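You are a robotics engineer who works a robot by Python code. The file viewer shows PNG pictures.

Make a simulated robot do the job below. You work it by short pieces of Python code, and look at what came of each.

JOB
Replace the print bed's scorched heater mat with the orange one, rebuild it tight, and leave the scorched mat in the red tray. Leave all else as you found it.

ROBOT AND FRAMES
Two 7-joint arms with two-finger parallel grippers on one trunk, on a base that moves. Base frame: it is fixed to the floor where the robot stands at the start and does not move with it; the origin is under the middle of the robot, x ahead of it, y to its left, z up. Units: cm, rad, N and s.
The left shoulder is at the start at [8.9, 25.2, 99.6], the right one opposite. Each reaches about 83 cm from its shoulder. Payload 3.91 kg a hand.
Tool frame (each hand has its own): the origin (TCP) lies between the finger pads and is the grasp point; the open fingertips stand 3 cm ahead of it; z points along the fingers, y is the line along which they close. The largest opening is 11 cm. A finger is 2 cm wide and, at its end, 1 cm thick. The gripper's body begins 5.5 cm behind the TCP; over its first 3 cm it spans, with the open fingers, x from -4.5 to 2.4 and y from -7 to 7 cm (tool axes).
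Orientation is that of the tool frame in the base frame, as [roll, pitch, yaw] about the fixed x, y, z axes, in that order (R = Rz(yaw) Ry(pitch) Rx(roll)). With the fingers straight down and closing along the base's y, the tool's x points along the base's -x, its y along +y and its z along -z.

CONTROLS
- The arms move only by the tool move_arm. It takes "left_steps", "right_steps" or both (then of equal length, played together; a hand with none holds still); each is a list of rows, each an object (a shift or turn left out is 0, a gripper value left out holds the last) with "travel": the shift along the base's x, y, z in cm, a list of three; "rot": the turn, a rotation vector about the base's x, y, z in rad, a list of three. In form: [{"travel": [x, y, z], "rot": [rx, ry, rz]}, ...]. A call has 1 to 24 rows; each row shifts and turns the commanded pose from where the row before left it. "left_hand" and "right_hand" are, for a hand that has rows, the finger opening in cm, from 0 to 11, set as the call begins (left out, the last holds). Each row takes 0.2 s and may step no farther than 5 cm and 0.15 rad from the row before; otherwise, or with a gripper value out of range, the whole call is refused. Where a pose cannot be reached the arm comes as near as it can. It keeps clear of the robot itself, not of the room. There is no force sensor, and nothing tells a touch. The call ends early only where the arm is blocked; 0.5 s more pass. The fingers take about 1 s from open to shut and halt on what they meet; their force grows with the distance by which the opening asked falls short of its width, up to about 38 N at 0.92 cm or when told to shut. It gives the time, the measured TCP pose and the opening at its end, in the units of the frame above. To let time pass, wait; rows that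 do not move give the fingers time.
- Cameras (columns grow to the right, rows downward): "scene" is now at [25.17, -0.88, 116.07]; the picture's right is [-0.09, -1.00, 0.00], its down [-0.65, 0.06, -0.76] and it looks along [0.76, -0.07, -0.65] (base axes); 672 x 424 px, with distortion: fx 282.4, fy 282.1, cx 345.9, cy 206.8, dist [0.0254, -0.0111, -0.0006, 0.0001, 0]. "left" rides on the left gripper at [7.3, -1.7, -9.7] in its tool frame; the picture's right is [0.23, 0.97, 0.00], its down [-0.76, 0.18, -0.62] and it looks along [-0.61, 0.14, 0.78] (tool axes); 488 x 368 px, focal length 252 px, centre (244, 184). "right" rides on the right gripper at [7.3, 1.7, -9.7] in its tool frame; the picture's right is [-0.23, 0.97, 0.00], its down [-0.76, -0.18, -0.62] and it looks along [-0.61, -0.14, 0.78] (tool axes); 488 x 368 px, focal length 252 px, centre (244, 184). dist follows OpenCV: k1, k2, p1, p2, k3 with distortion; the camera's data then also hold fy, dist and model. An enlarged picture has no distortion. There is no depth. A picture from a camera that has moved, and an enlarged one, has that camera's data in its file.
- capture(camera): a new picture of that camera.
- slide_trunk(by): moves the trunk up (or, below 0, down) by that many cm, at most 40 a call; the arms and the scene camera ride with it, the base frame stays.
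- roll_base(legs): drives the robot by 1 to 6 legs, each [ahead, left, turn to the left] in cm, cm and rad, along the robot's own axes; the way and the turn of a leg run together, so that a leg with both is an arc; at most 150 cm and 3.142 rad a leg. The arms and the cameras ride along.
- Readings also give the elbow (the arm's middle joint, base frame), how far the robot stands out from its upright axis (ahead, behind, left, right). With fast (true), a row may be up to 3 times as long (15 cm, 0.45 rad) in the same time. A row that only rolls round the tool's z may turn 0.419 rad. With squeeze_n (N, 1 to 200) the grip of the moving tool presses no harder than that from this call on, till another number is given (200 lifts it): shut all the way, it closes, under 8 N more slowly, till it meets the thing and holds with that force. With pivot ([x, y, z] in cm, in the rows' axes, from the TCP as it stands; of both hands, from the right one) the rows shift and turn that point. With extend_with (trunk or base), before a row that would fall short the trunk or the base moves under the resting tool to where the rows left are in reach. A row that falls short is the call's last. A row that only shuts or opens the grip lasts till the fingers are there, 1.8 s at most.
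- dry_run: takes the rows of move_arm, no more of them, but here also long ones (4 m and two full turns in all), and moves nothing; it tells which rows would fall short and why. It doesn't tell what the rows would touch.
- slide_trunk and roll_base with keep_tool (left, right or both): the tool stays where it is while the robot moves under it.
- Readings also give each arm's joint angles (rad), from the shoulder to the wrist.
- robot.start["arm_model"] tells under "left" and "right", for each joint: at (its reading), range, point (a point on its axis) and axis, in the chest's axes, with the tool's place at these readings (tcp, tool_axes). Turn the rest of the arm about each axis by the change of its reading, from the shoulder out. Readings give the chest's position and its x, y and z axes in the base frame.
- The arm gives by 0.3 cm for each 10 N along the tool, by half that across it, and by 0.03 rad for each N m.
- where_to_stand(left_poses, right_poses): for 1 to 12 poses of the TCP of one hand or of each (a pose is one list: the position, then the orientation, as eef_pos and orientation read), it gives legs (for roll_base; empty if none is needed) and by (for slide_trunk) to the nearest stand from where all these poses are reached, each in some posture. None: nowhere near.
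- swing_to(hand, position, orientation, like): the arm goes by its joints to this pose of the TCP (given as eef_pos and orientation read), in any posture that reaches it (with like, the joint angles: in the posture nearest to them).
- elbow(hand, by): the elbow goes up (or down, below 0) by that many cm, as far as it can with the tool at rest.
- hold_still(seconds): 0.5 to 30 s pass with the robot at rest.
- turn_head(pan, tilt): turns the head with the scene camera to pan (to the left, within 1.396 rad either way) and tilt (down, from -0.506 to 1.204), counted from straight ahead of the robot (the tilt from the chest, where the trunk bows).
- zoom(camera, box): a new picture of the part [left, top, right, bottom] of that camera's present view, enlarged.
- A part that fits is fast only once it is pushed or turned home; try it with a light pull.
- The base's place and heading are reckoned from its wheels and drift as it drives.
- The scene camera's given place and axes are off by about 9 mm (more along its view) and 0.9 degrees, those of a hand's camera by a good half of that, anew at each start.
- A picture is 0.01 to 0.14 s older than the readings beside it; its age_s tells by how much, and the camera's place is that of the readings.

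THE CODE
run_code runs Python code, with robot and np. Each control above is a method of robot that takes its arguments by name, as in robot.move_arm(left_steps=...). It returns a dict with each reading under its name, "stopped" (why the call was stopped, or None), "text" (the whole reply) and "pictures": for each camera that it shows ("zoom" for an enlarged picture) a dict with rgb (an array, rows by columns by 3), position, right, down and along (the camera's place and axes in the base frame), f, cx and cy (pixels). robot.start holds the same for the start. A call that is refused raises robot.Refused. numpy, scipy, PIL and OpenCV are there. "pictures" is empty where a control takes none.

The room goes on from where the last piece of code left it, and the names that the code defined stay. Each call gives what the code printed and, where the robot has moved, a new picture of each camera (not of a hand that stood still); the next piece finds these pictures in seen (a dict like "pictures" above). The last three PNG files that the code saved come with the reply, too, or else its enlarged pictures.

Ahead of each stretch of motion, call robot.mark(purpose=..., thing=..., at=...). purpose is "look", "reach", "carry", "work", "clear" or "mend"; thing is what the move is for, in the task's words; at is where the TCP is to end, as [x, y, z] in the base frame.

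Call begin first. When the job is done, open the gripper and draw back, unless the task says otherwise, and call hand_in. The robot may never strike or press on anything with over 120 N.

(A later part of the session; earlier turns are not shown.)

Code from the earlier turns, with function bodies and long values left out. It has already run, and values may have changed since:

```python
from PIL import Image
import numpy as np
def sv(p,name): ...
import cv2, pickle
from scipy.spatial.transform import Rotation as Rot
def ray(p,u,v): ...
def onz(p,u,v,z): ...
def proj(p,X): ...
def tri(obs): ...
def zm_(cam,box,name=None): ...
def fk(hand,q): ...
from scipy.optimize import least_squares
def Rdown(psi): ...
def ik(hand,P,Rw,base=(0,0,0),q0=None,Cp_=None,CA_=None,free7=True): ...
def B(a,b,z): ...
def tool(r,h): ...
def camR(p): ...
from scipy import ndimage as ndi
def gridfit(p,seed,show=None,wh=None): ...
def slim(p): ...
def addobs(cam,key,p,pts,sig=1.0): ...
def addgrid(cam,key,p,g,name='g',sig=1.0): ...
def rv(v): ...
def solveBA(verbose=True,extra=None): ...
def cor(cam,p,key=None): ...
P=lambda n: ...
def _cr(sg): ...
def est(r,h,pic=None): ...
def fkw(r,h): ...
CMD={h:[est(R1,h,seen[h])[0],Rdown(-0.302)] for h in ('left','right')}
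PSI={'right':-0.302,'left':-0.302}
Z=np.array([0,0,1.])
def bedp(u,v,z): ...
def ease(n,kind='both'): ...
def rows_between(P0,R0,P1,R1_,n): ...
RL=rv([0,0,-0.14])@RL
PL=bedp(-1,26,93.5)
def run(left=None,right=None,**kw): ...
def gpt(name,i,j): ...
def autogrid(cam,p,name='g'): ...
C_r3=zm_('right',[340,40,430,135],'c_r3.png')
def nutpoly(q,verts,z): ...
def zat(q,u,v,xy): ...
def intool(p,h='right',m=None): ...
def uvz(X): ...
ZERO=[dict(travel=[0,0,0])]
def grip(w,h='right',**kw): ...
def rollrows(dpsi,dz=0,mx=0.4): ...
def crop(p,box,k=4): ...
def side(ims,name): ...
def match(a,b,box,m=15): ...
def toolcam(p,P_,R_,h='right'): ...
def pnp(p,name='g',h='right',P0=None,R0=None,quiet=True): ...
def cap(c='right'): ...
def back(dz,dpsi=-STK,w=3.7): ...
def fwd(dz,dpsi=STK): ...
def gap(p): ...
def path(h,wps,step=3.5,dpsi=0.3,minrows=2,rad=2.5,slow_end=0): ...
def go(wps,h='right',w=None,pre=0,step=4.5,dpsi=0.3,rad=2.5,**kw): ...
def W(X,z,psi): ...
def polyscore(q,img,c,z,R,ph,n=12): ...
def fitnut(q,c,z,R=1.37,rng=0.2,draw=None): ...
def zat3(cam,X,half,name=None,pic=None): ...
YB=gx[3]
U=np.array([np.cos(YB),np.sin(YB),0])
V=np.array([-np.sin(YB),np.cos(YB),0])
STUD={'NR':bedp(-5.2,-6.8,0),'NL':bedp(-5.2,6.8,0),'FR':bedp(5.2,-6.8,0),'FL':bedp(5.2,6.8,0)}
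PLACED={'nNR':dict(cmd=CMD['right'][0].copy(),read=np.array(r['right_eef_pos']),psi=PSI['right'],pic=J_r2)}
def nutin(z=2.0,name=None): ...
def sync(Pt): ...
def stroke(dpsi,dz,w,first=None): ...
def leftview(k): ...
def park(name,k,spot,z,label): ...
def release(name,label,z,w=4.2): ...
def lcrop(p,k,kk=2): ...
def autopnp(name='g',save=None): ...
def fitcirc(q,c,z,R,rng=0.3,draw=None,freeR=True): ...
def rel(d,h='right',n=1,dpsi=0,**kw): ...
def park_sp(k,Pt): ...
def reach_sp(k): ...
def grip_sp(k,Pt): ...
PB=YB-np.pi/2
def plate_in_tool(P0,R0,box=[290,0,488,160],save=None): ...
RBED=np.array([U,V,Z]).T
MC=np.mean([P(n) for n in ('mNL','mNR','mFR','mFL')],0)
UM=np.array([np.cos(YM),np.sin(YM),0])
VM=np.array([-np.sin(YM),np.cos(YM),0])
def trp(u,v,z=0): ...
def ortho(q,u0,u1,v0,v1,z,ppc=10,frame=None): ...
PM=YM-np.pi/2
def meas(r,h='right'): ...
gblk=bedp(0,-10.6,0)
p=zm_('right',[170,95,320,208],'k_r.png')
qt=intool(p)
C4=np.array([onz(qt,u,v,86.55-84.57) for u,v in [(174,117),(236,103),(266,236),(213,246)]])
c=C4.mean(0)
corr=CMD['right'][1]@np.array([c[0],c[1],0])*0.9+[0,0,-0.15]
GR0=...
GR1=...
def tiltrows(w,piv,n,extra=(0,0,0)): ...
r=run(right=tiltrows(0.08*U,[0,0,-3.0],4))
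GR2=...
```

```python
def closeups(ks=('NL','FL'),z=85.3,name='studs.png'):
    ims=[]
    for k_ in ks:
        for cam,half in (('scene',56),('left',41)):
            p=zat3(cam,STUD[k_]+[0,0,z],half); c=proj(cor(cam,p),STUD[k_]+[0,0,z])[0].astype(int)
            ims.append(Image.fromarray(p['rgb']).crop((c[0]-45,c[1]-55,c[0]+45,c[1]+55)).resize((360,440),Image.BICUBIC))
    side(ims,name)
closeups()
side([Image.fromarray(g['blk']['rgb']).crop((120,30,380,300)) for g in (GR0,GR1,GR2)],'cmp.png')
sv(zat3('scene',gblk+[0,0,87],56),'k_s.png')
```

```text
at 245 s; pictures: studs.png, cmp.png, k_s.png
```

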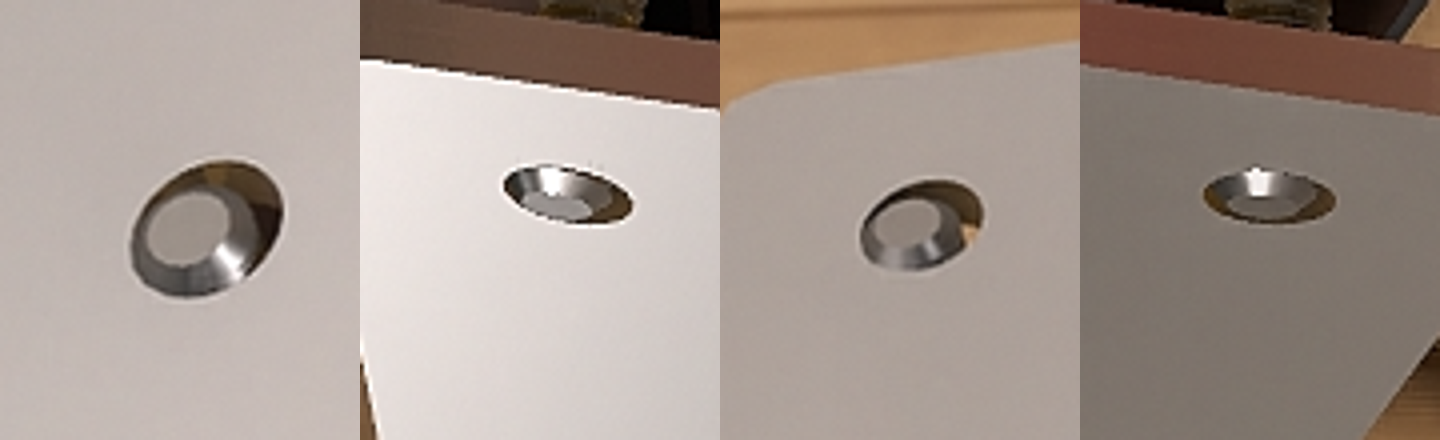

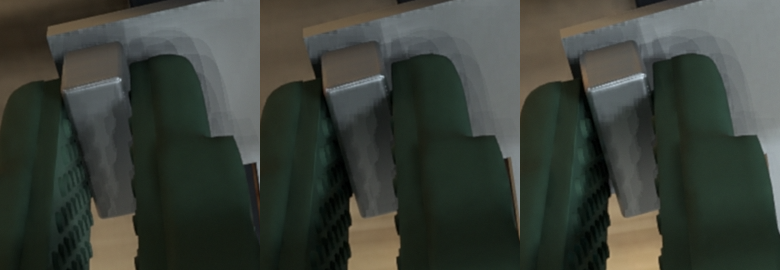

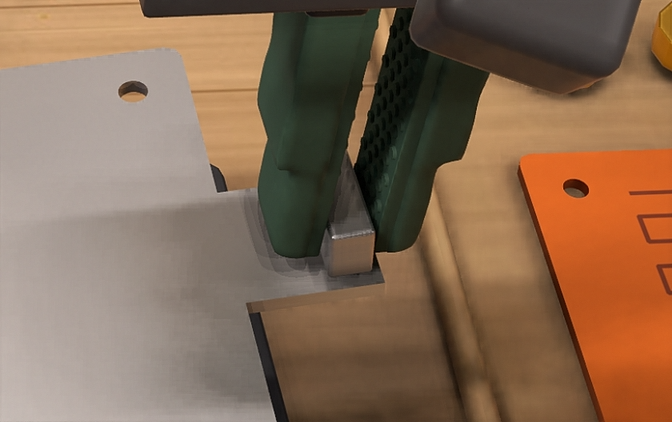

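```python
rows=[dict(travel=(V*0.07).tolist()),dict(travel=(V*0.06+Z*0.05).tolist())]+[dict(travel=[0,0,d]) for d in (0.2,0.3,0.4,0.3)]
r=run(right=rows)
def snapG(): return dict(cmd=CMD['right'][0].copy(),R=CMD['right'][1].copy(),meas=meas(r),full=cap('right'),blk=zm_('right',[170,95,320,208]),stud=zm_('right',[255,0,355,75],'k_g.png'),edge=zm_('right',[300,130,488,272]),sc=zm_('scene',[220,175,405,330],'k_s.png'),l=zm_('left',[185,130,315,235],'k_l.png'))
GR3=snapG()
print(uvz(GR3['meas']).round(2))
```

```text
right t 246.3 cmd [ 65.05 -15.33  90.84] psi -0.285 err [0.02 0.   0.1 ] [0.0026 0.0034 0.0038] w 1.0 q [ 2.29  0.52 -1.38  1.8  -1.41  1.7  -1.86]
[  0.04 -10.76  90.98]
at 246 s; pictures: scene, right, k_g.png, k_s.png, k_l.png
```

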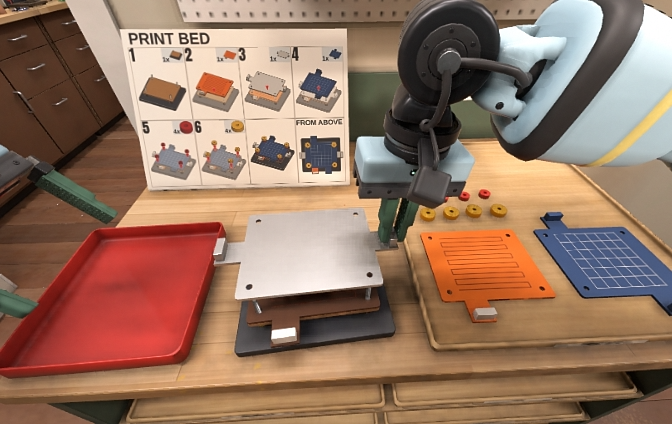

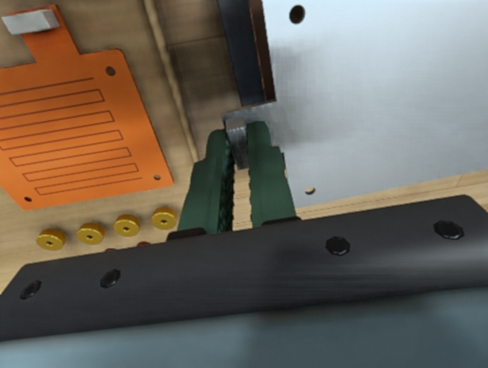

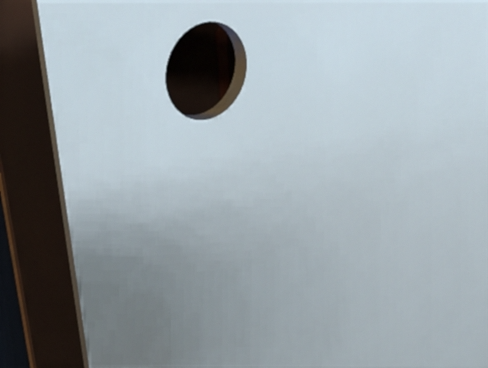

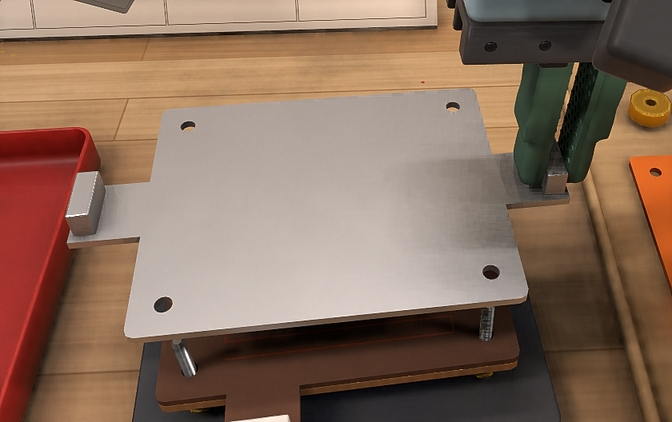

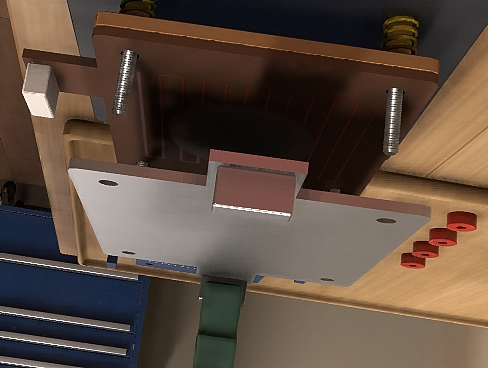

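```python
HM={'NL':np.array([-5.2,6.8,0]),'NR':np.array([-5.2,-6.8,0]),'FR':np.array([5.2,-6.8,0]),'FL':np.array([5.2,6.8,0])}
def platefit(views,P0,R0=None):
    R0=RBED if R0 is None else R0
    def f(x):
        R=rv(RBED@x[3:])@R0
        return np.concatenate([(proj(q,P0+x[:3]+R@(HM[k] if isinstance(k,str) else np.array(k)))[0]-uv) for q,d in views for k,uv in d.items()])
    s=least_squares(f,np.zeros(6)); Pp=P0+s.x[:3]; R=rv(RBED@s.x[3:])@R0
    print('plate uvz',uvz(Pp).round(3),'rot about u,v,z',s.x[3:].round(4),'rms px %.2f'%np.sqrt(np.mean(s.fun**2)))
    return Pp,R
Pp,Rp=platefit([(cor('scene',GR3['sc']),dict(NL=(163,304),NR=(490.5,272),FR=(452.5,107),FL=(188,126))),(cor('left',GR3['l']),dict(NL=(108,183),FL=(386,220.5),NR=(128,252),FR=(327,279)))],bedp(0,0,87.5))
print('block base',uvz(Pp+Rp@[0,-10.6,0]).round(2),'tool',uvz(GR3['meas']).round(2))
```

```text
plate uvz [ 0.059 -0.04  87.856] rot about u,v,z [0.0275 0.0042 0.0001] rms px 0.90
block base [  0.06 -10.64  87.57] tool [  0.04 -10.76  90.98]
at 246 s; pictures: none, as the robot has not moved
```

```python
GSP=trp(12,-21.5)
robot.mark(purpose='carry',thing='grey plate',at=[*GSP[:2].round(1).tolist(),82.3])
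here=CMD['right'][0]
wps=[W(here-7*V,92,YB),W(GSP,88.5,PM),W(GSP,82.75,PM)]
rows=path('right',wps,step=3.2,dpsi=0.14,rad=2.5); print(len(rows))
for i in range(2): rows[i]['rot']=(np.array(rows[i]['rot'])-0.008*U).tolist()
print(robot.dry_run(right_steps=rows)['text'])
r=run(right=rows); m=meas(r); print(m.round(2))
N_s=zat3('scene',trp(22,-21.5,79),75,'k_s.png'); sv(zm_('right',[255,0,355,75]),'k_g.png')
```

```text
18
every row is in reach
right t 250.5 cmd [ 65.05 -55.13  82.75] psi -1.939 err [-0.03  0.04 -0.03] [-0.0001  0.0026  0.0028] w 0.97 q [ 2.17  0.98 -1.46  1.2  -1.64  1.59 -1.29]
[ 65.02 -55.    82.69]
at 250 s; pictures: scene, right, k_s.png, k_g.png
```

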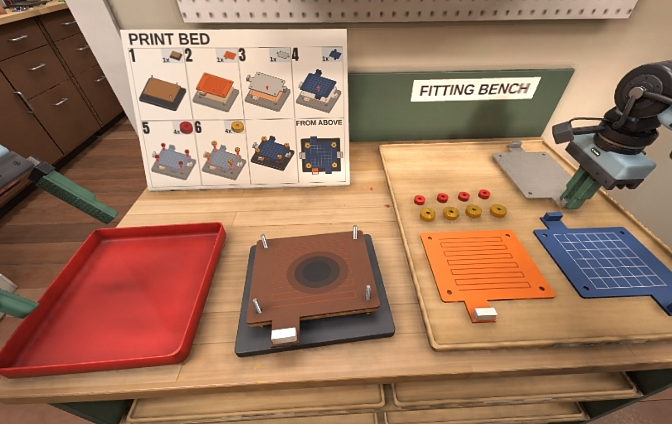

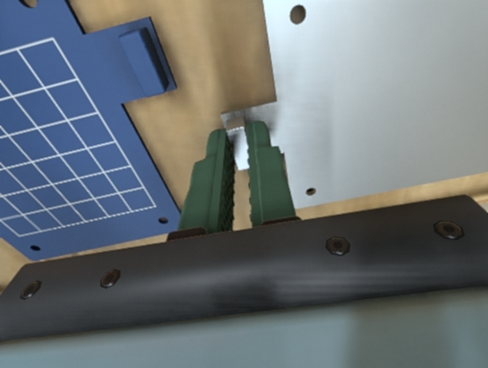

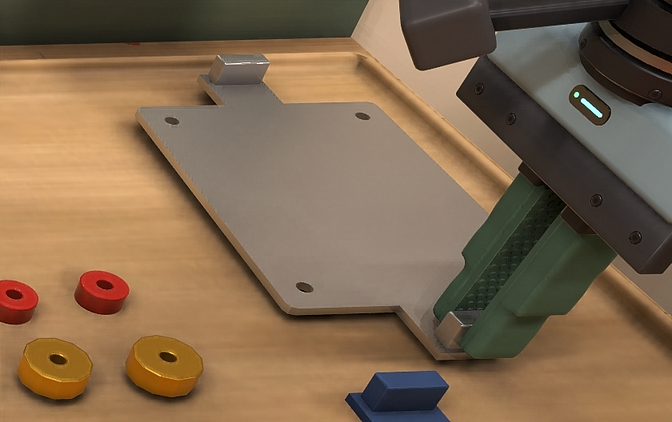

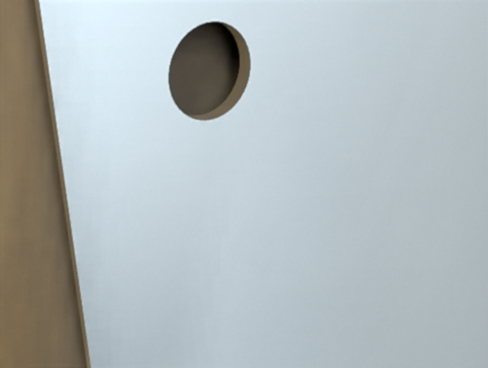

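```python
w=Rot.from_matrix(Rdown(PM)@CMD['right'][1].T).as_rotvec(); print(w)
r=run(right=tiltrows(w,[0,0,-3.2],4,extra=[0,0,-0.52])); PSI['right']=PM
m=meas(r); print(m.round(2))
pa=zm_('right',[255,0,355,75])
robot.mark(purpose='clear',thing='grey plate',at=[*GSP[:2].round(1).tolist(),88])
r=grip(3.0)
pb=zm_('right',[255,0,355,75]); PLACED['grey']=dict(cmd=CMD['right'][0].copy(),meas=meas(r),psi=PM,stud=pb,blk=zm_('right',[170,95,320,208]),full=cap('right'))
side([Image.fromarray(x['rgb']).crop((0,0,300,200)) for x in (GR0['stud'],pa,pb)],'cmp.png')
O_s=zm_('scene',[220,205,405,360],'k_s.png')
O_l=zm_('left',[185,110,315,208],'k_l.png')
```

```text
[0.02306148 0.05970065 0.        ]
right t 251.7 cmd [ 65.24 -55.2   82.22] psi -1.939 err [-0.06  0.08  0.2 ] [-0.0024 -0.0062  0.0048] w 0.96 q [ 2.17  0.94 -1.46  1.12 -1.62  1.63 -1.33]
[ 65.15 -55.09  82.37]
right t 252.2 cmd [ 65.24 -55.2   82.22] psi -1.939 err [-0.03  0.08  0.2 ] [0.0006 0.0015 0.0038] w 3.06 q [ 2.17  0.93 -1.46  1.11 -1.62  1.64 -1.33]
at 252 s; pictures: scene, right, cmp.png, k_s.png, k_l.png
```

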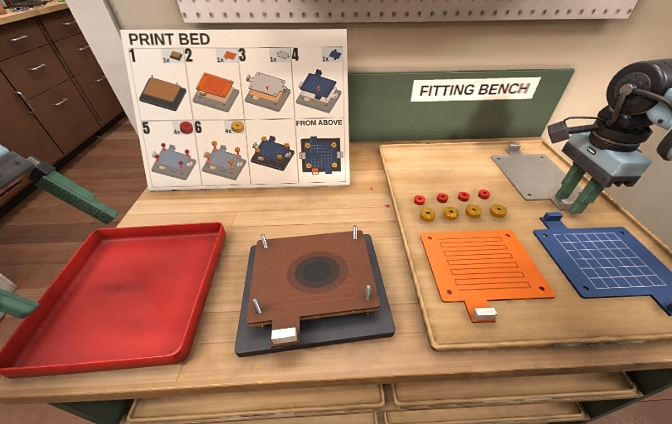

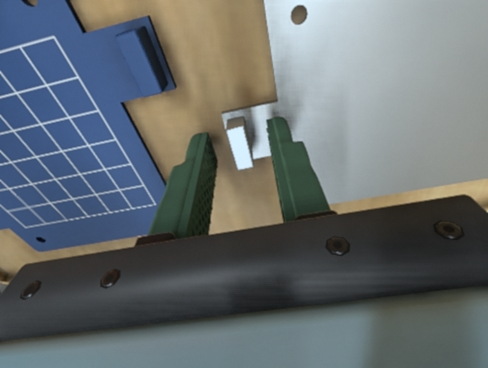

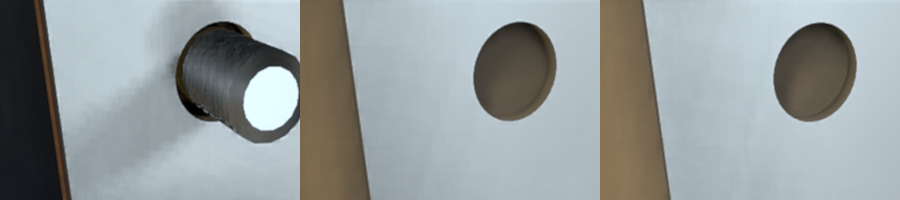

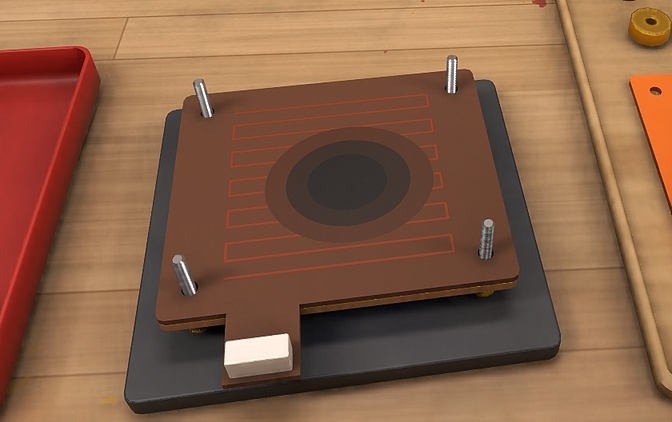

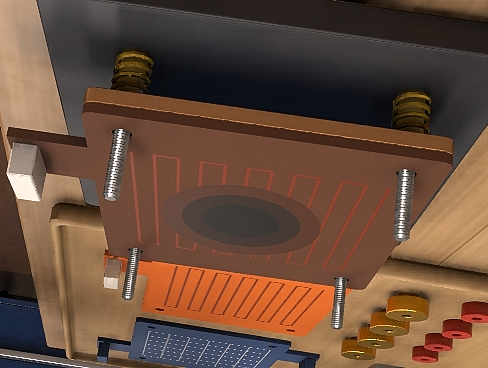

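```python
Rs=zm_('scene',[0,205,240,390],'k_s.png')
q=cor('scene',Rs); ql=cor('left',cap('left'))
Rl=zm_('left',[330,50,450,140],'k_l.png')
side([ortho(cor('scene',seen['scene']),-18,18,30,68,80.3,14),ortho(cor('left',cap('left')),-18,18,30,68,80.3,14)],'o.png')
```

```text
at 252 s; pictures: k_s.png, k_l.png, o.png
```

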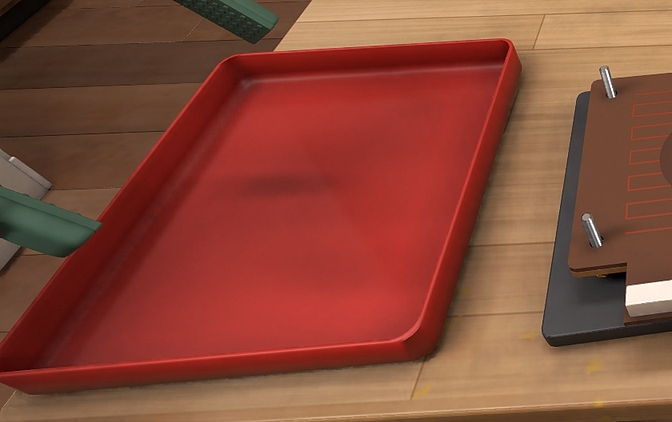

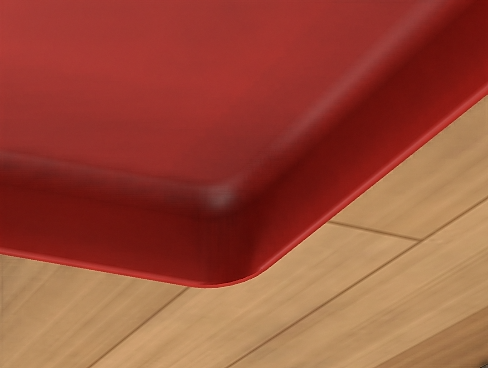

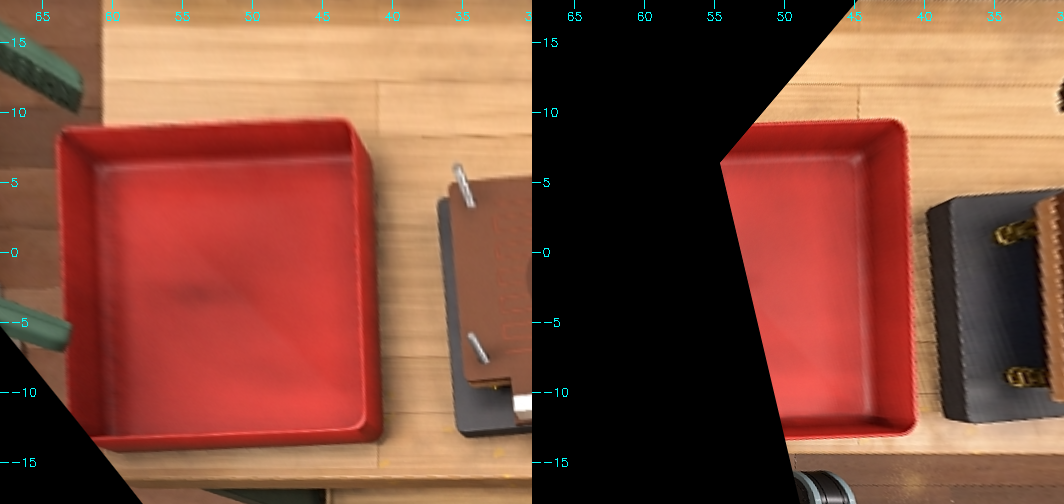

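```python
q3=cor('right',C_r3,'c')
def tuv(X): X=np.array(X); return np.array([(X-MC)@UM,(X-MC)@VM,X[2]])
print([tuv(onz(q3,u,v,80.33)).round(2) for u,v in [(225,286),(311,301),(294,335),(207,319)]])
sblk=bedp(-9.03,3.5,0); oblk=trp(-9.03,3.5)
sync(meas(r))
def pathR(h,wps,R1_,frac=0.75,**kw):
    """translation through wps, with the orientation going to R1_ over the first part"""
    rows=path(h,[(*w_,PSI[h]) for w_ in wps],**kw); n=len(rows); w=Rot.from_matrix(R1_@CMD[h][1].T).as_rotvec(); m=max(1,int(round(n*frac)))
    s=np.r_[np.diff(ease(m)),np.zeros(n-m)]
    for x,k_ in zip(rows,s): x['rot']=(w*k_).tolist()
    return rows
def pad(a,b):
    n=max(len(a),len(b)); return a+ZERO*(n-len(a)),b+ZERO*(n-len(b))
rowsL=pathR('left',[sblk+[0,0,92],sblk+[0,0,86.3]],Rdown(PB),step=2.6)
rowsR=path('right',[W(CMD['right'][0],88.5,PM),W(oblk,88,PM),W(oblk,82.35,PM)],step=4.2)
rowsL,rowsR=pad(rowsL,rowsR); print(len(rowsL),max(np.linalg.norm(x.get('rot',[0,0,0])) for x in rowsL))
d=robot.dry_run(left_steps=rowsL,right_steps=rowsR)['text']; print(d)
assert 'every row' in d
robot.mark(purpose='reach',thing='scorched heater mat',at=[*sblk[:2].round(1).tolist(),86.1])
r=run(left=rowsL,right=rowsR,left_hand=3.0); PSI['left']=PB
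mL=meas(r,'left'); mR=meas(r); print(uvz(mL).round(2),tuv(mR).round(2))
pl=zm_('left',[170,95,320,208],'k_l.png'); pr=zm_('right',[170,95,320,208],'k_r.png')
```

```text
[array([-8.56,  4.7 , 80.33]), array([-8.54,  2.26, 80.33]), array([-9.49,  2.16, 80.33]), array([-9.49,  4.7 , 80.33])]
14 0.08248565054375263
every row is in reach
left t 255.4 cmd [60.47  0.92 86.3 ] psi -1.800 err [-0.12  0.25  0.  ] [-0.0004 -0.0015  0.0026] w 2.99 q [ 2.22  0.39 -1.42  2.06  1.67 -1.7   0.13]
right t 255.4 cmd [ 54.44 -24.23  82.35] psi -1.939 err [ 0.04 -0.15 -0.22] [0.0006 0.0015 0.0038] w 3.06 q [ 2.17  0.93 -1.49  2.22 -1.54  1.63 -0.22]
[-9.28  3.67 86.28] [-8.99  3.42 82.24]
at 255 s; pictures: scene, right, left, k_l.png, k_r.png
```

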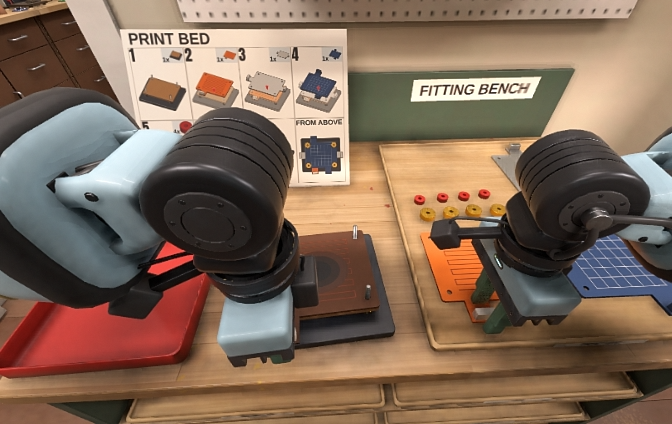

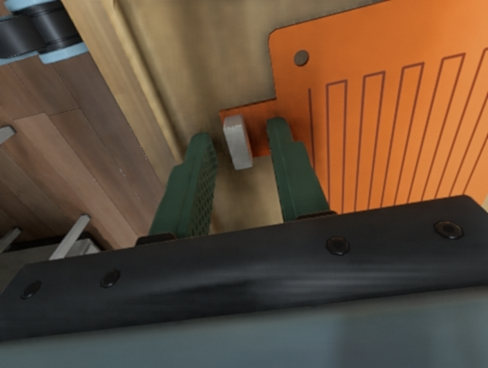

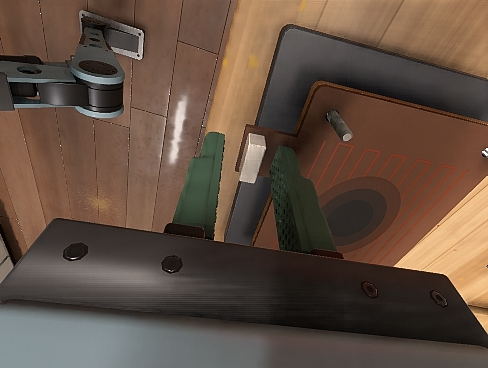

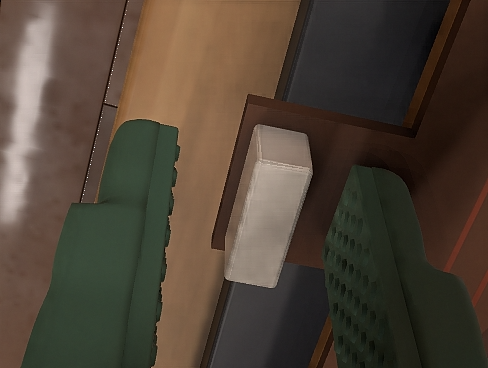

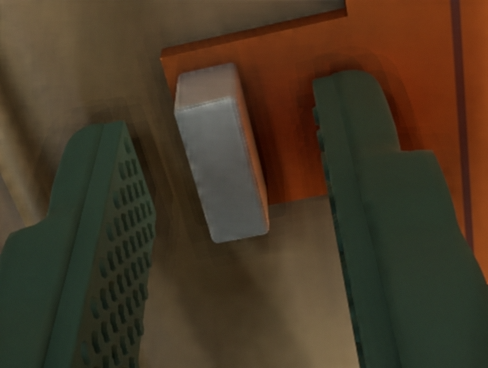

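```python
qt=intool(pl,'left'); print('fingers',[onz(qt,u,v,3).round(2) for u,v in [(179,127),(356,165),(325,244)]])
CL=np.array([onz(qt,u,v,mL[2]-84.22) for u,v in [(254,160),(313,172),(277,288),(224,280)]]); print(CL.round(2),CL.mean(0).round(2))
qt=intool(pr); CR=np.array([onz(qt,u,v,mR[2]-80.3) for u,v in [(174,111),(236,96),(269,234),(212,243)]]); print(CR.round(2),CR.mean(0).round(2))
# height check from the mat's near left hole and tab corner
ph=zm_('right',[255,20,355,95],'k_g.png'); ims=[]
for z in (3.2,3.3,3.4): print(z,fitcirc(intool(ph),(3.3,3.83),z,0.365,draw=ims)[0].round(3),onz(qt,161,56,z).round(2))
```

```text
fingers [array([ 0.93, -1.46,  3.  ]), array([0.9 , 1.72, 3.  ]), array([-0.86,  1.67,  3.  ])]
[[ 1.11 -0.2   2.06]
 [ 1.11  0.8   2.06]
 [-1.38  0.83  2.06]
 [-1.42 -0.15  2.06]] [-0.14  0.32  2.06]
[[ 1.44 -0.55  1.94]
 [ 1.47  0.44  1.94]
 [-1.14  0.42  1.94]
 [-1.11 -0.57  1.94]] [ 0.16 -0.06  1.94]
3.2 [3.513 3.738 0.367] [ 1.84 -0.72  3.2 ]
3.3 [3.487 3.755 0.37 ] [ 1.8  -0.74  3.3 ]
3.4 [3.462 3.773 0.373] [ 1.77 -0.76  3.4 ]
at 255 s; pictures: k_g.png
```

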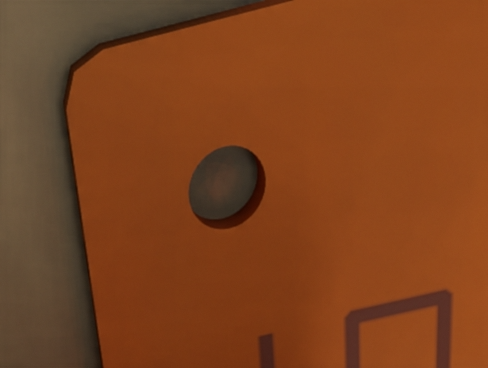

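```python
cL=CMD['left'][1]@np.array([-0.15,0.2,0])+[0,0,-0.2]; cR=CMD['right'][1]@np.array([0.15,-0.05,0])+[0,0,-0.15]
r=run(left=[dict(travel=cL.tolist())],right=[dict(travel=cR.tolist())])
r=run(left=ZERO,right=ZERO,left_hand=0,right_hand=0)
print(uvz(meas(r,'left')).round(2),tuv(meas(r)).round(2))
robot.mark(purpose='carry',thing='scorched heater mat',at=[*sblk[:2].round(1).tolist(),90])
r=run(left=[dict(travel=[0,0,d]) for d in (0.15,0.3,0.45,0.5,0.4)])
print(uvz(meas(r,'left')).round(2))
pl=zm_('left',[288,85,488,235],'k_l.png'); sv(zm_('scene',[280,205,405,330]),'k_s.png')
```

```text
left t 256.0 cmd [60.62  0.72 86.1 ] psi -1.856 err [ 0.02  0.18 -0.09] [-0.0002 -0.0006  0.0026] w 2.99 q [ 2.22  0.39 -1.43  2.05  1.66 -1.7   0.12]
right t 256.0 cmd [ 54.45 -24.07  82.2 ] psi -1.939 err [ 0.28 -0.1  -0.19] [0.0006 0.0015 0.0038] w 3.06 q [ 2.17  0.92 -1.49  2.22 -1.55  1.63 -0.21]
left t 256.8 cmd [60.62  0.72 86.1 ] psi -1.856 err [ 0.01  0.18 -0.09] [-0.0002 -0.0006  0.0026] w 0.95 q [ 2.22  0.39 -1.43  2.05  1.66 -1.7   0.12]
right t 256.8 cmd [ 54.45 -24.07  82.2 ] psi -1.939 err [ 0.27 -0.1  -0.18] [0.0024 0.0008 0.0038] w 0.94 q [ 2.17  0.92 -1.49  2.22 -1.55  1.63 -0.22]
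[-8.97  3.46 86.  ] [-8.87  3.62 82.1 ]
left t 258.2 cmd [60.62  0.72 87.9 ] psi -1.856 err [-0.17  0.22 -0.02] [0.0022 0.0041 0.0016] w 0.95 q [ 2.25  0.38 -1.4   2.04  1.7  -1.72  0.12]
[-9.01  3.51 87.87]
at 258 s; pictures: scene, right, left, k_l.png, k_s.png
```

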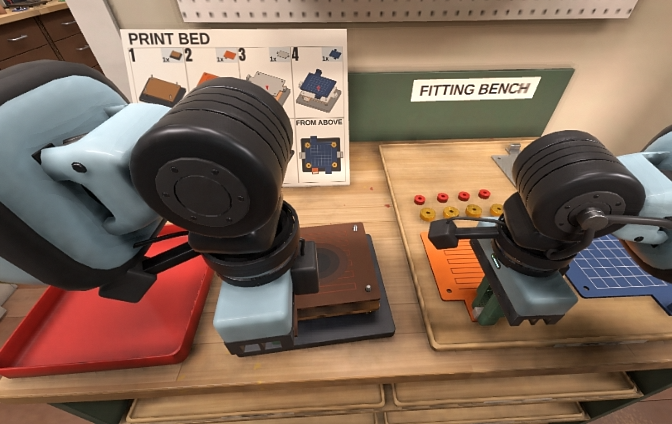

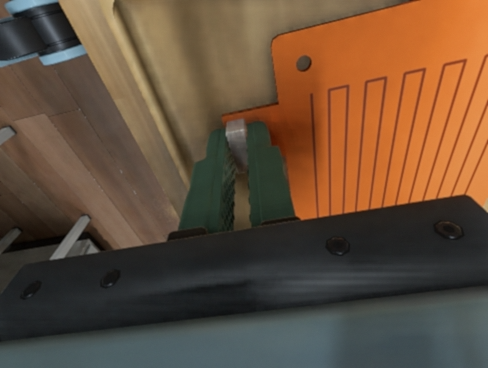

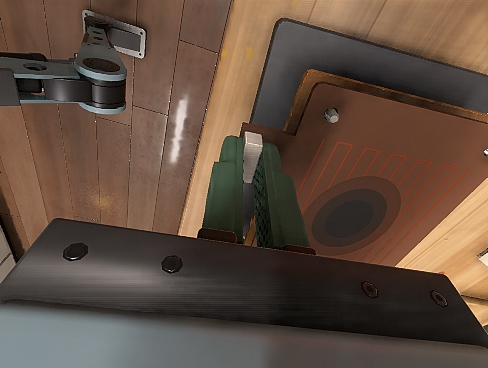

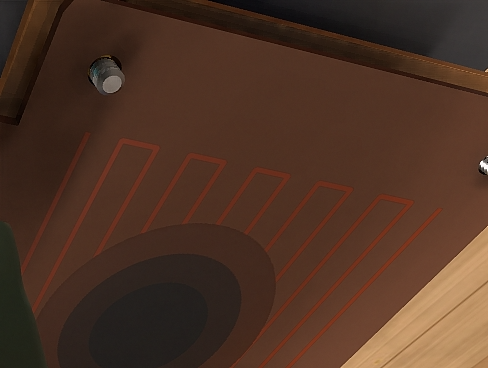

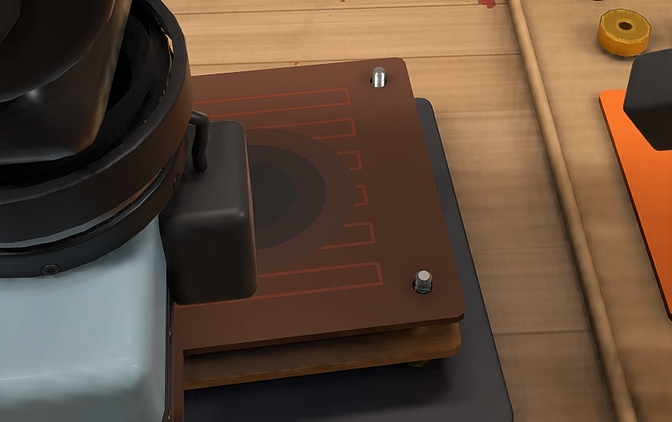

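```python
YR=-0.336; UR=np.array([np.cos(YR),np.sin(YR),0]);VR=np.array([-np.sin(YR),np.cos(YR),0])
RSP=trp(-2.6,52.2)-6.5*UR+3.5*VR; PR=YR-np.pi/2
robot.mark(purpose='carry',thing='scorched heater mat',at=[*RSP[:2].round(1).tolist(),82.0])
here=CMD['left'][0]
wps=[W(here,92,PB),W(RSP,90,PR),W(RSP,85.3,PR)]
print(robot.dry_run(left_steps=path('left',wps+[W(RSP,82,PR)],step=3.2,rad=1.3))['text'])
r=go(wps,h='left',step=3.2,rad=1.3)
mL=meas(r,'left'); print(mL.round(2))
P_s=zm_('scene',[220,205,405,360],'k_s.png')
side([ortho(cor('scene',cap('scene')),-18,18,30,68,81.4,14),ortho(cor('left',cap('left')),-18,18,30,68,81.4,14)],'o.png')
```

```text
every row is in reach
left t 261.5 cmd [73.   24.33 85.3 ] psi -1.907 err [-0.12  0.11  0.13] [-0.0018 -0.0021 -0.0018] w 0.95 q [ 2.21  1.13 -1.42  2.1   1.65 -1.7  -0.64]
[72.92 24.42 85.42]
at 261 s; pictures: scene, left, k_s.png, o.png
```

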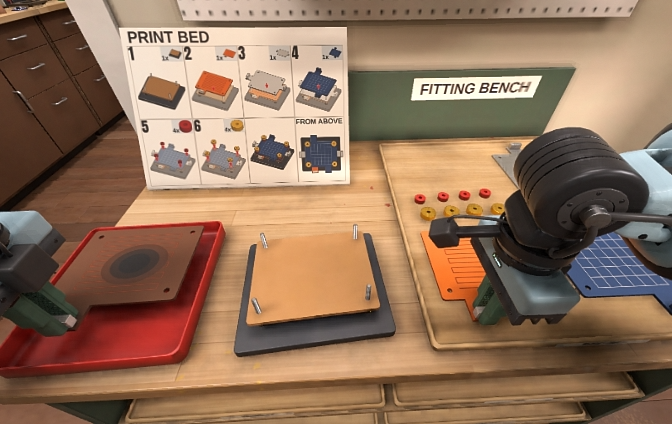

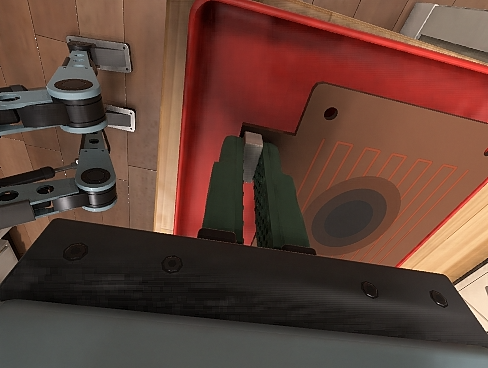

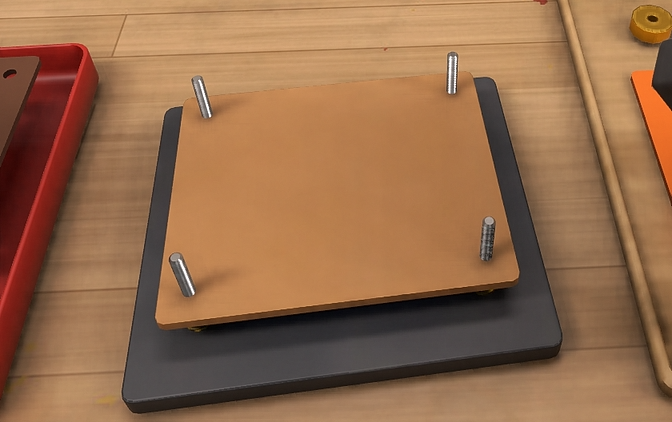

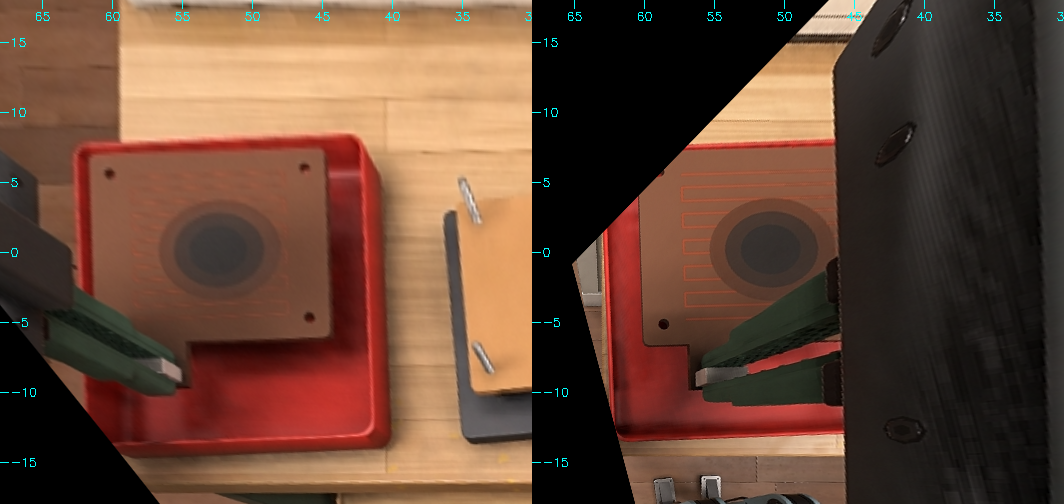

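```python
pa=zm_('left',[288,85,488,235])
tgt=CMD['left'][0]-0.3*UR; 
r=go([W(tgt,81.85,PR)],h='left',step=1.2)
print(meas(r,'left').round(2)); pb=zm_('left',[288,85,488,235])
robot.mark(purpose='clear',thing='scorched heater mat',at=[74.6,20.3,93.5])
r=grip(2.6,h='left'); pc=zm_('left',[288,85,488,235])
print(meas(r,'left').round(2),match(pa,pb,(80,50,135,105)),match(pb,pc,(80,50,135,105)))
side([Image.fromarray(x['rgb']) for x in (pb,pc)],'cmp.png')
# orange mat in the right hand: reference pictures
OM0=dict(hole=zm_('right',[255,20,355,95]),big=zm_('right',[260,0,488,210],'k_r.png'),meas=meas(r))
```

```text
left t 262.7 cmd [72.72 24.43 81.85] psi -1.907 err [-0.15  0.33  0.16] [-0.0018 -0.0021 -0.0018] w 0.95 q [ 2.13  1.14 -1.44  2.12  1.58 -1.64 -0.64]
[72.66 24.66 81.94]
left t 263.2 cmd [72.72 24.43 81.85] psi -1.907 err [-0.14  0.32  0.17] [-0.0018 -0.0021 -0.0018] w 2.64 q [ 2.13  1.14 -1.44  2.12  1.58 -1.64 -0.64]
[72.67 24.65 81.95] (np.float64(0.08), np.float64(0.08), 0.86) (np.float64(-0.42), np.float64(-0.31), 0.96)
at 263 s; pictures: scene, left, cmp.png, k_r.png
```

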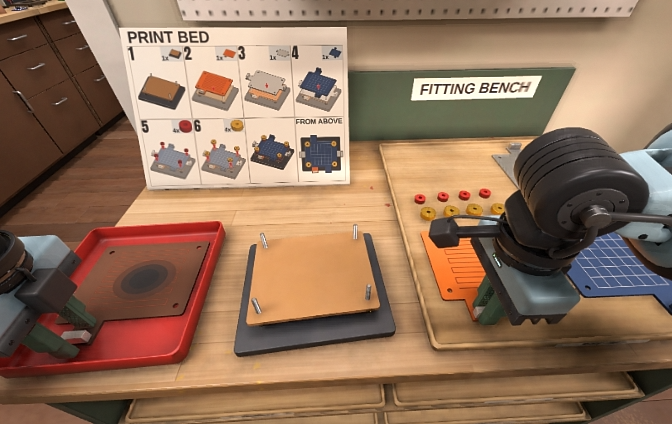

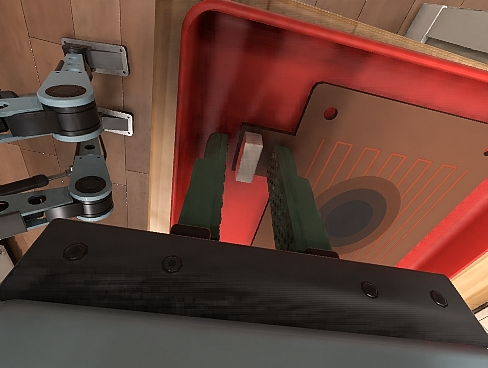

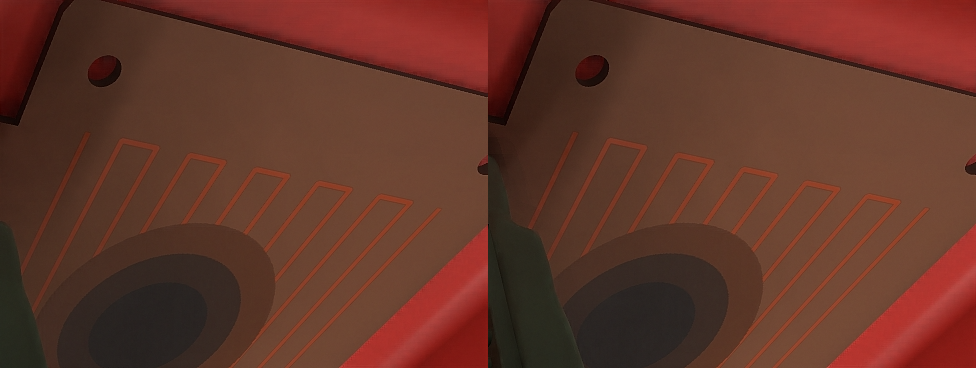

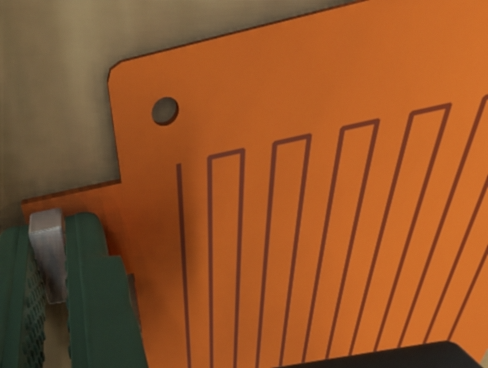

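```python
r=go([W(CMD['left'][0],87,PR)],h='left')
rowsL=pathR('left',[PL],RL,frac=1.0,step=1.9); print(len(rowsL),max(np.linalg.norm(x['rot']) for x in rowsL))
r=run(left=rowsL,left_hand=11)
LP=cap('left')
Q_l=zm_('left',[190,110,310,200],'k_l.png'); Q_s=zm_('scene',[225,215,400,360],'k_s.png')
for cam,p in (('left',Q_l),('scene',Q_s)):
    print(cam,{k_:proj(cor(cam,p),STUD[k_]+[0,0,85.3])[0].round(1).tolist() for k_ in STUD},{k_:proj(cor(cam,p),STUD[k_]+[0,0,82.5])[0].round(1).tolist() for k_ in STUD})
```

```text
left t 264.4 cmd [72.72 24.43 87.  ] psi -1.907 err [-0.16  0.09  0.01] [-0.0018 -0.0021 -0.0018] w 2.64 q [ 2.22  1.13 -1.39  2.1   1.68 -1.74 -0.63]
6 0.13299935868505383
left t 266.1 cmd [74.6  20.32 93.5 ] psi -1.991 err [-0.14  0.13 -0.05] [ 0.0055  0.0025 -0.003 ] w 11.01 q [ 2.15  1.15 -1.24  1.83  2.14 -1.51 -0.95]
left {'NR': [123.3, 328.2], 'NL': [104.5, 218.3], 'FR': [350.8, 360.7], 'FL': [420.9, 263.8]} {'NR': [133.2, 270.1], 'NL': [118.6, 140.7], 'FR': [356.7, 302.1], 'FL': [427.4, 185.1]}
scene {'NR': [497.9, 208.6], 'NL': [164.8, 247.0], 'FR': [459.7, 31.3], 'FL': [187.8, 56.7]} {'NR': [494.5, 243.9], 'NL': [179.0, 281.6], 'FR': [458.5, 68.0], 'FL': [198.5, 93.5]}
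at 266 s; pictures: scene, left, k_l.png, k_s.png
```

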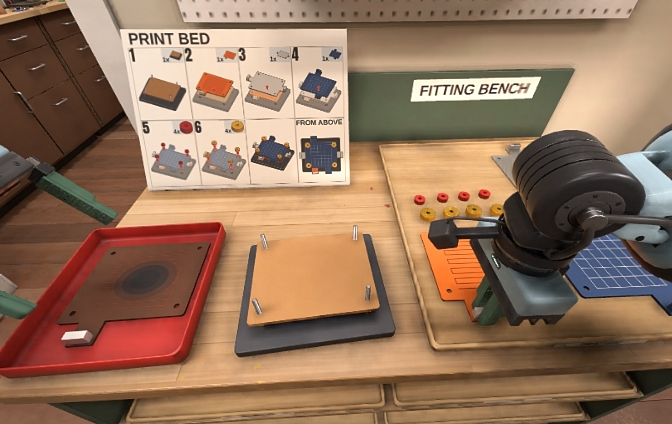

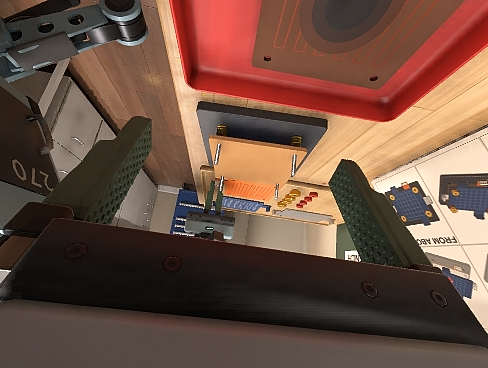

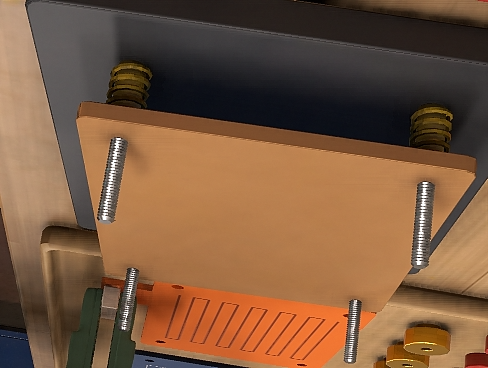

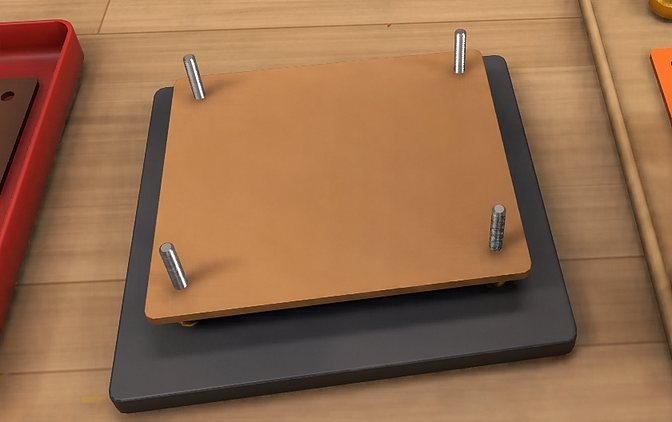

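```python
def edgepts(p,a,b,half=6,n=40,ridge=False):
    a=np.array(a,float);b=np.array(b,float); d=(b-a)/np.linalg.norm(b-a); nn=np.array([-d[1],d[0]]); img=ndi.gaussian_filter(p['rgb'].astype(float),(0.8,0.8,0)); out=[]
    offs=np.arange(-half,half+.01,0.25)
    for t in np.linspace(0,1,n):
        c=a+(b-a)*t; uv=c+offs[:,None]*nn
        pr=np.stack([ndi.map_coordinates(img[...,k],uv[:,::-1].T,order=1,mode='nearest') for k in range(3)],1)
        g=np.linalg.norm(pr-np.median(pr,0),axis=1) if ridge else np.linalg.norm(np.gradient(pr,axis=0),axis=1)
        w=np.clip(g-0.6*g.max(),0,None); out.append((w[:,None]*uv).sum(0)/w.sum())
    return np.array(out)
def linefit(q,pts,z):
    X=np.array([onz(q,u,v,z) for u,v in pts])[:,:2]; c=X.mean(0); _,s,Vt=np.linalg.svd(X-c); d=Vt[0]*np.sign(Vt[0]@(X[-1]-X[0]))
    return c.round(3),round(float(np.arctan2(d[1],d[0])),4),round(float(s[1]/np.sqrt(len(X))),4)
big=OM0['big']; qt=intool(big); zz=3.17
print('hole',fitcirc(intool(OM0['hole']),(3.3,3.83),zz,0.365)[0].round(3))
for a,b in (((179,170),(189,360)),((211,165),(209,360)),((275,150),(259,360)),((343,135),(305,360)),((411,120),(353,345))):
    print(linefit(qt,edgepts(big,a,b,ridge=True),zz))
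print('left edge',linefit(qt,edgepts(big,(135,59),(350,6),half=4),zz))
print('corners',[onz(qt,u,v,zz).round(3) for u,v in [(210,157),(274,142),(342,128),(411,113)]])
print(tuv(OM0['meas']))
```

```text
hole [3.262 3.821 0.369]
(array([-1.937,  4.075]), -3.1383, 0.0008)
(array([-2.049,  4.955]), -3.1388, 0.0007)
(array([-2.195,  6.763]), -3.1389, 0.0006)
(array([-2.344,  8.572]), -3.1392, 0.0007)
(array([-2.182, 10.361]), -3.1396, 0.0005)
left edge (array([4.673, 5.772]), 1.575, 0.0026)
corners [array([1.756, 4.993, 3.17 ]), array([1.778, 6.762, 3.17 ]), array([1.746, 8.579, 3.17 ]), array([ 1.737, 10.355,  3.17 ])]
[-8.81583221  3.60487056 82.09469988]
at 266 s; pictures: none, as the robot has not moved
```

```python
sync(0.5*(OM0['meas']+meas(r)))
tg=bedp(-9.02,3.54,0)
robot.mark(purpose='carry',thing='orange heater mat',at=[*tg[:2].round(1).tolist(),85.95])
here=CMD['right'][0]
r=go([W(here,91.5,PM),W(tg,91.5,PB),W(tg,89.35,PB)],step=3.2,rad=2.0)
mR=meas(r); print(uvz(mR).round(2))
hh=zm_('right',[255,20,355,95],'k_g.png'); print(match(OM0['hole'],hh,(170,130,290,250)))
H_l=zm_('left',[190,120,310,215],'k_l.png'); H_s=zm_('scene',[225,195,400,340],'k_s.png')
```

```text
right t 269.3 cmd [60.49  0.95 89.35] psi -1.856 err [0.03 0.11 0.12] [0.002  0.0032 0.0016] w 0.94 q [ 2.39  0.12 -1.48  1.81 -1.36  1.64  0.12]
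[-9.15  3.58 89.45]
(np.float64(-0.82), np.float64(-0.58), 0.87)
at 269 s; pictures: scene, right, k_g.png, k_l.png, k_s.png
```

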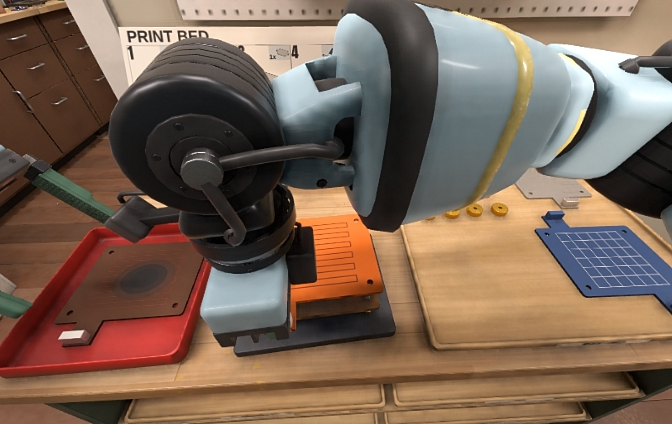

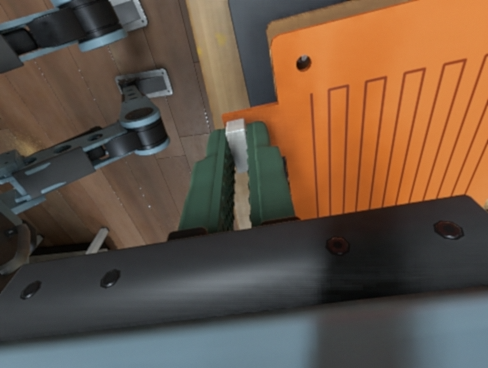

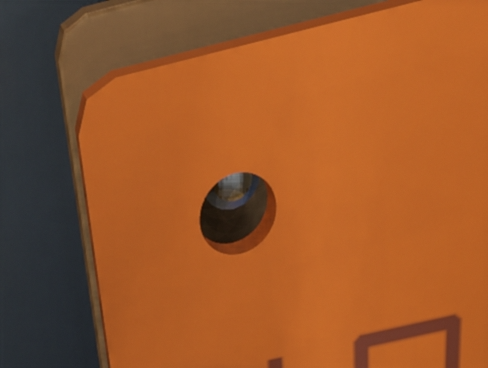

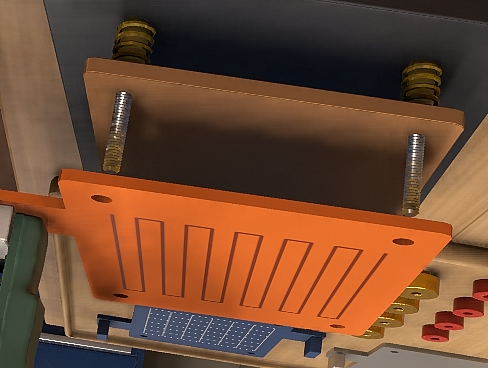

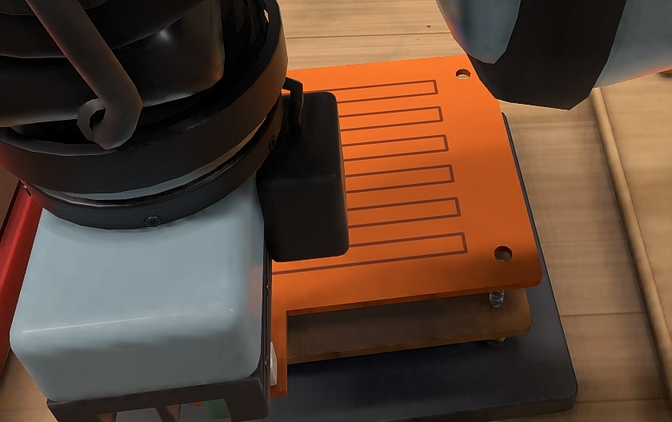

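```python
def overlay(q,items,kk=4,half=(30,45)):
    """items: list of (centre3d, [(z,R,colour)])"""
    ims=[]
    for c,circs in items:
        c0=proj(q,c)[0].astype(int); x0,y0=c0[0]-half[0],c0[1]-half[1]
        im=np.array(Image.fromarray(q['rgb']).crop((x0,y0,x0+2*half[0],y0+2*half[1])).resize((2*half[0]*kk,2*half[1]*kk),Image.BICUBIC))
        for X,R,col in circs:
            a=np.arange(20)*np.pi/10
            for u,v in proj(q,np.array(X)+np.c_[R*np.cos(a),R*np.sin(a),0*a]): cv2.circle(im,(int(round((u-x0+.5)*kk-.5)),int(round((v-y0+.5)*kk-.5))),1,col,-1)
        ims.append(Image.fromarray(im))
    return ims
def studitems(zs=((85.3,0.2),(85.2,0.3),(82.5,0.3))): return [(STUD[k_]+[0,0,83.9],[(STUD[k_]+[0,0,z],R,(255,0,0)) for z,R in zs]) for k_ in ('NL','NR','FL','FR')]
side(overlay(cor('left',Q_l),studitems(),5,(28,52)),'o1.png'); side(overlay(cor('scene',Q_s),studitems(),6,(24,34)),'o2.png')
```

```text
at 269 s; pictures: o1.png, o2.png
```

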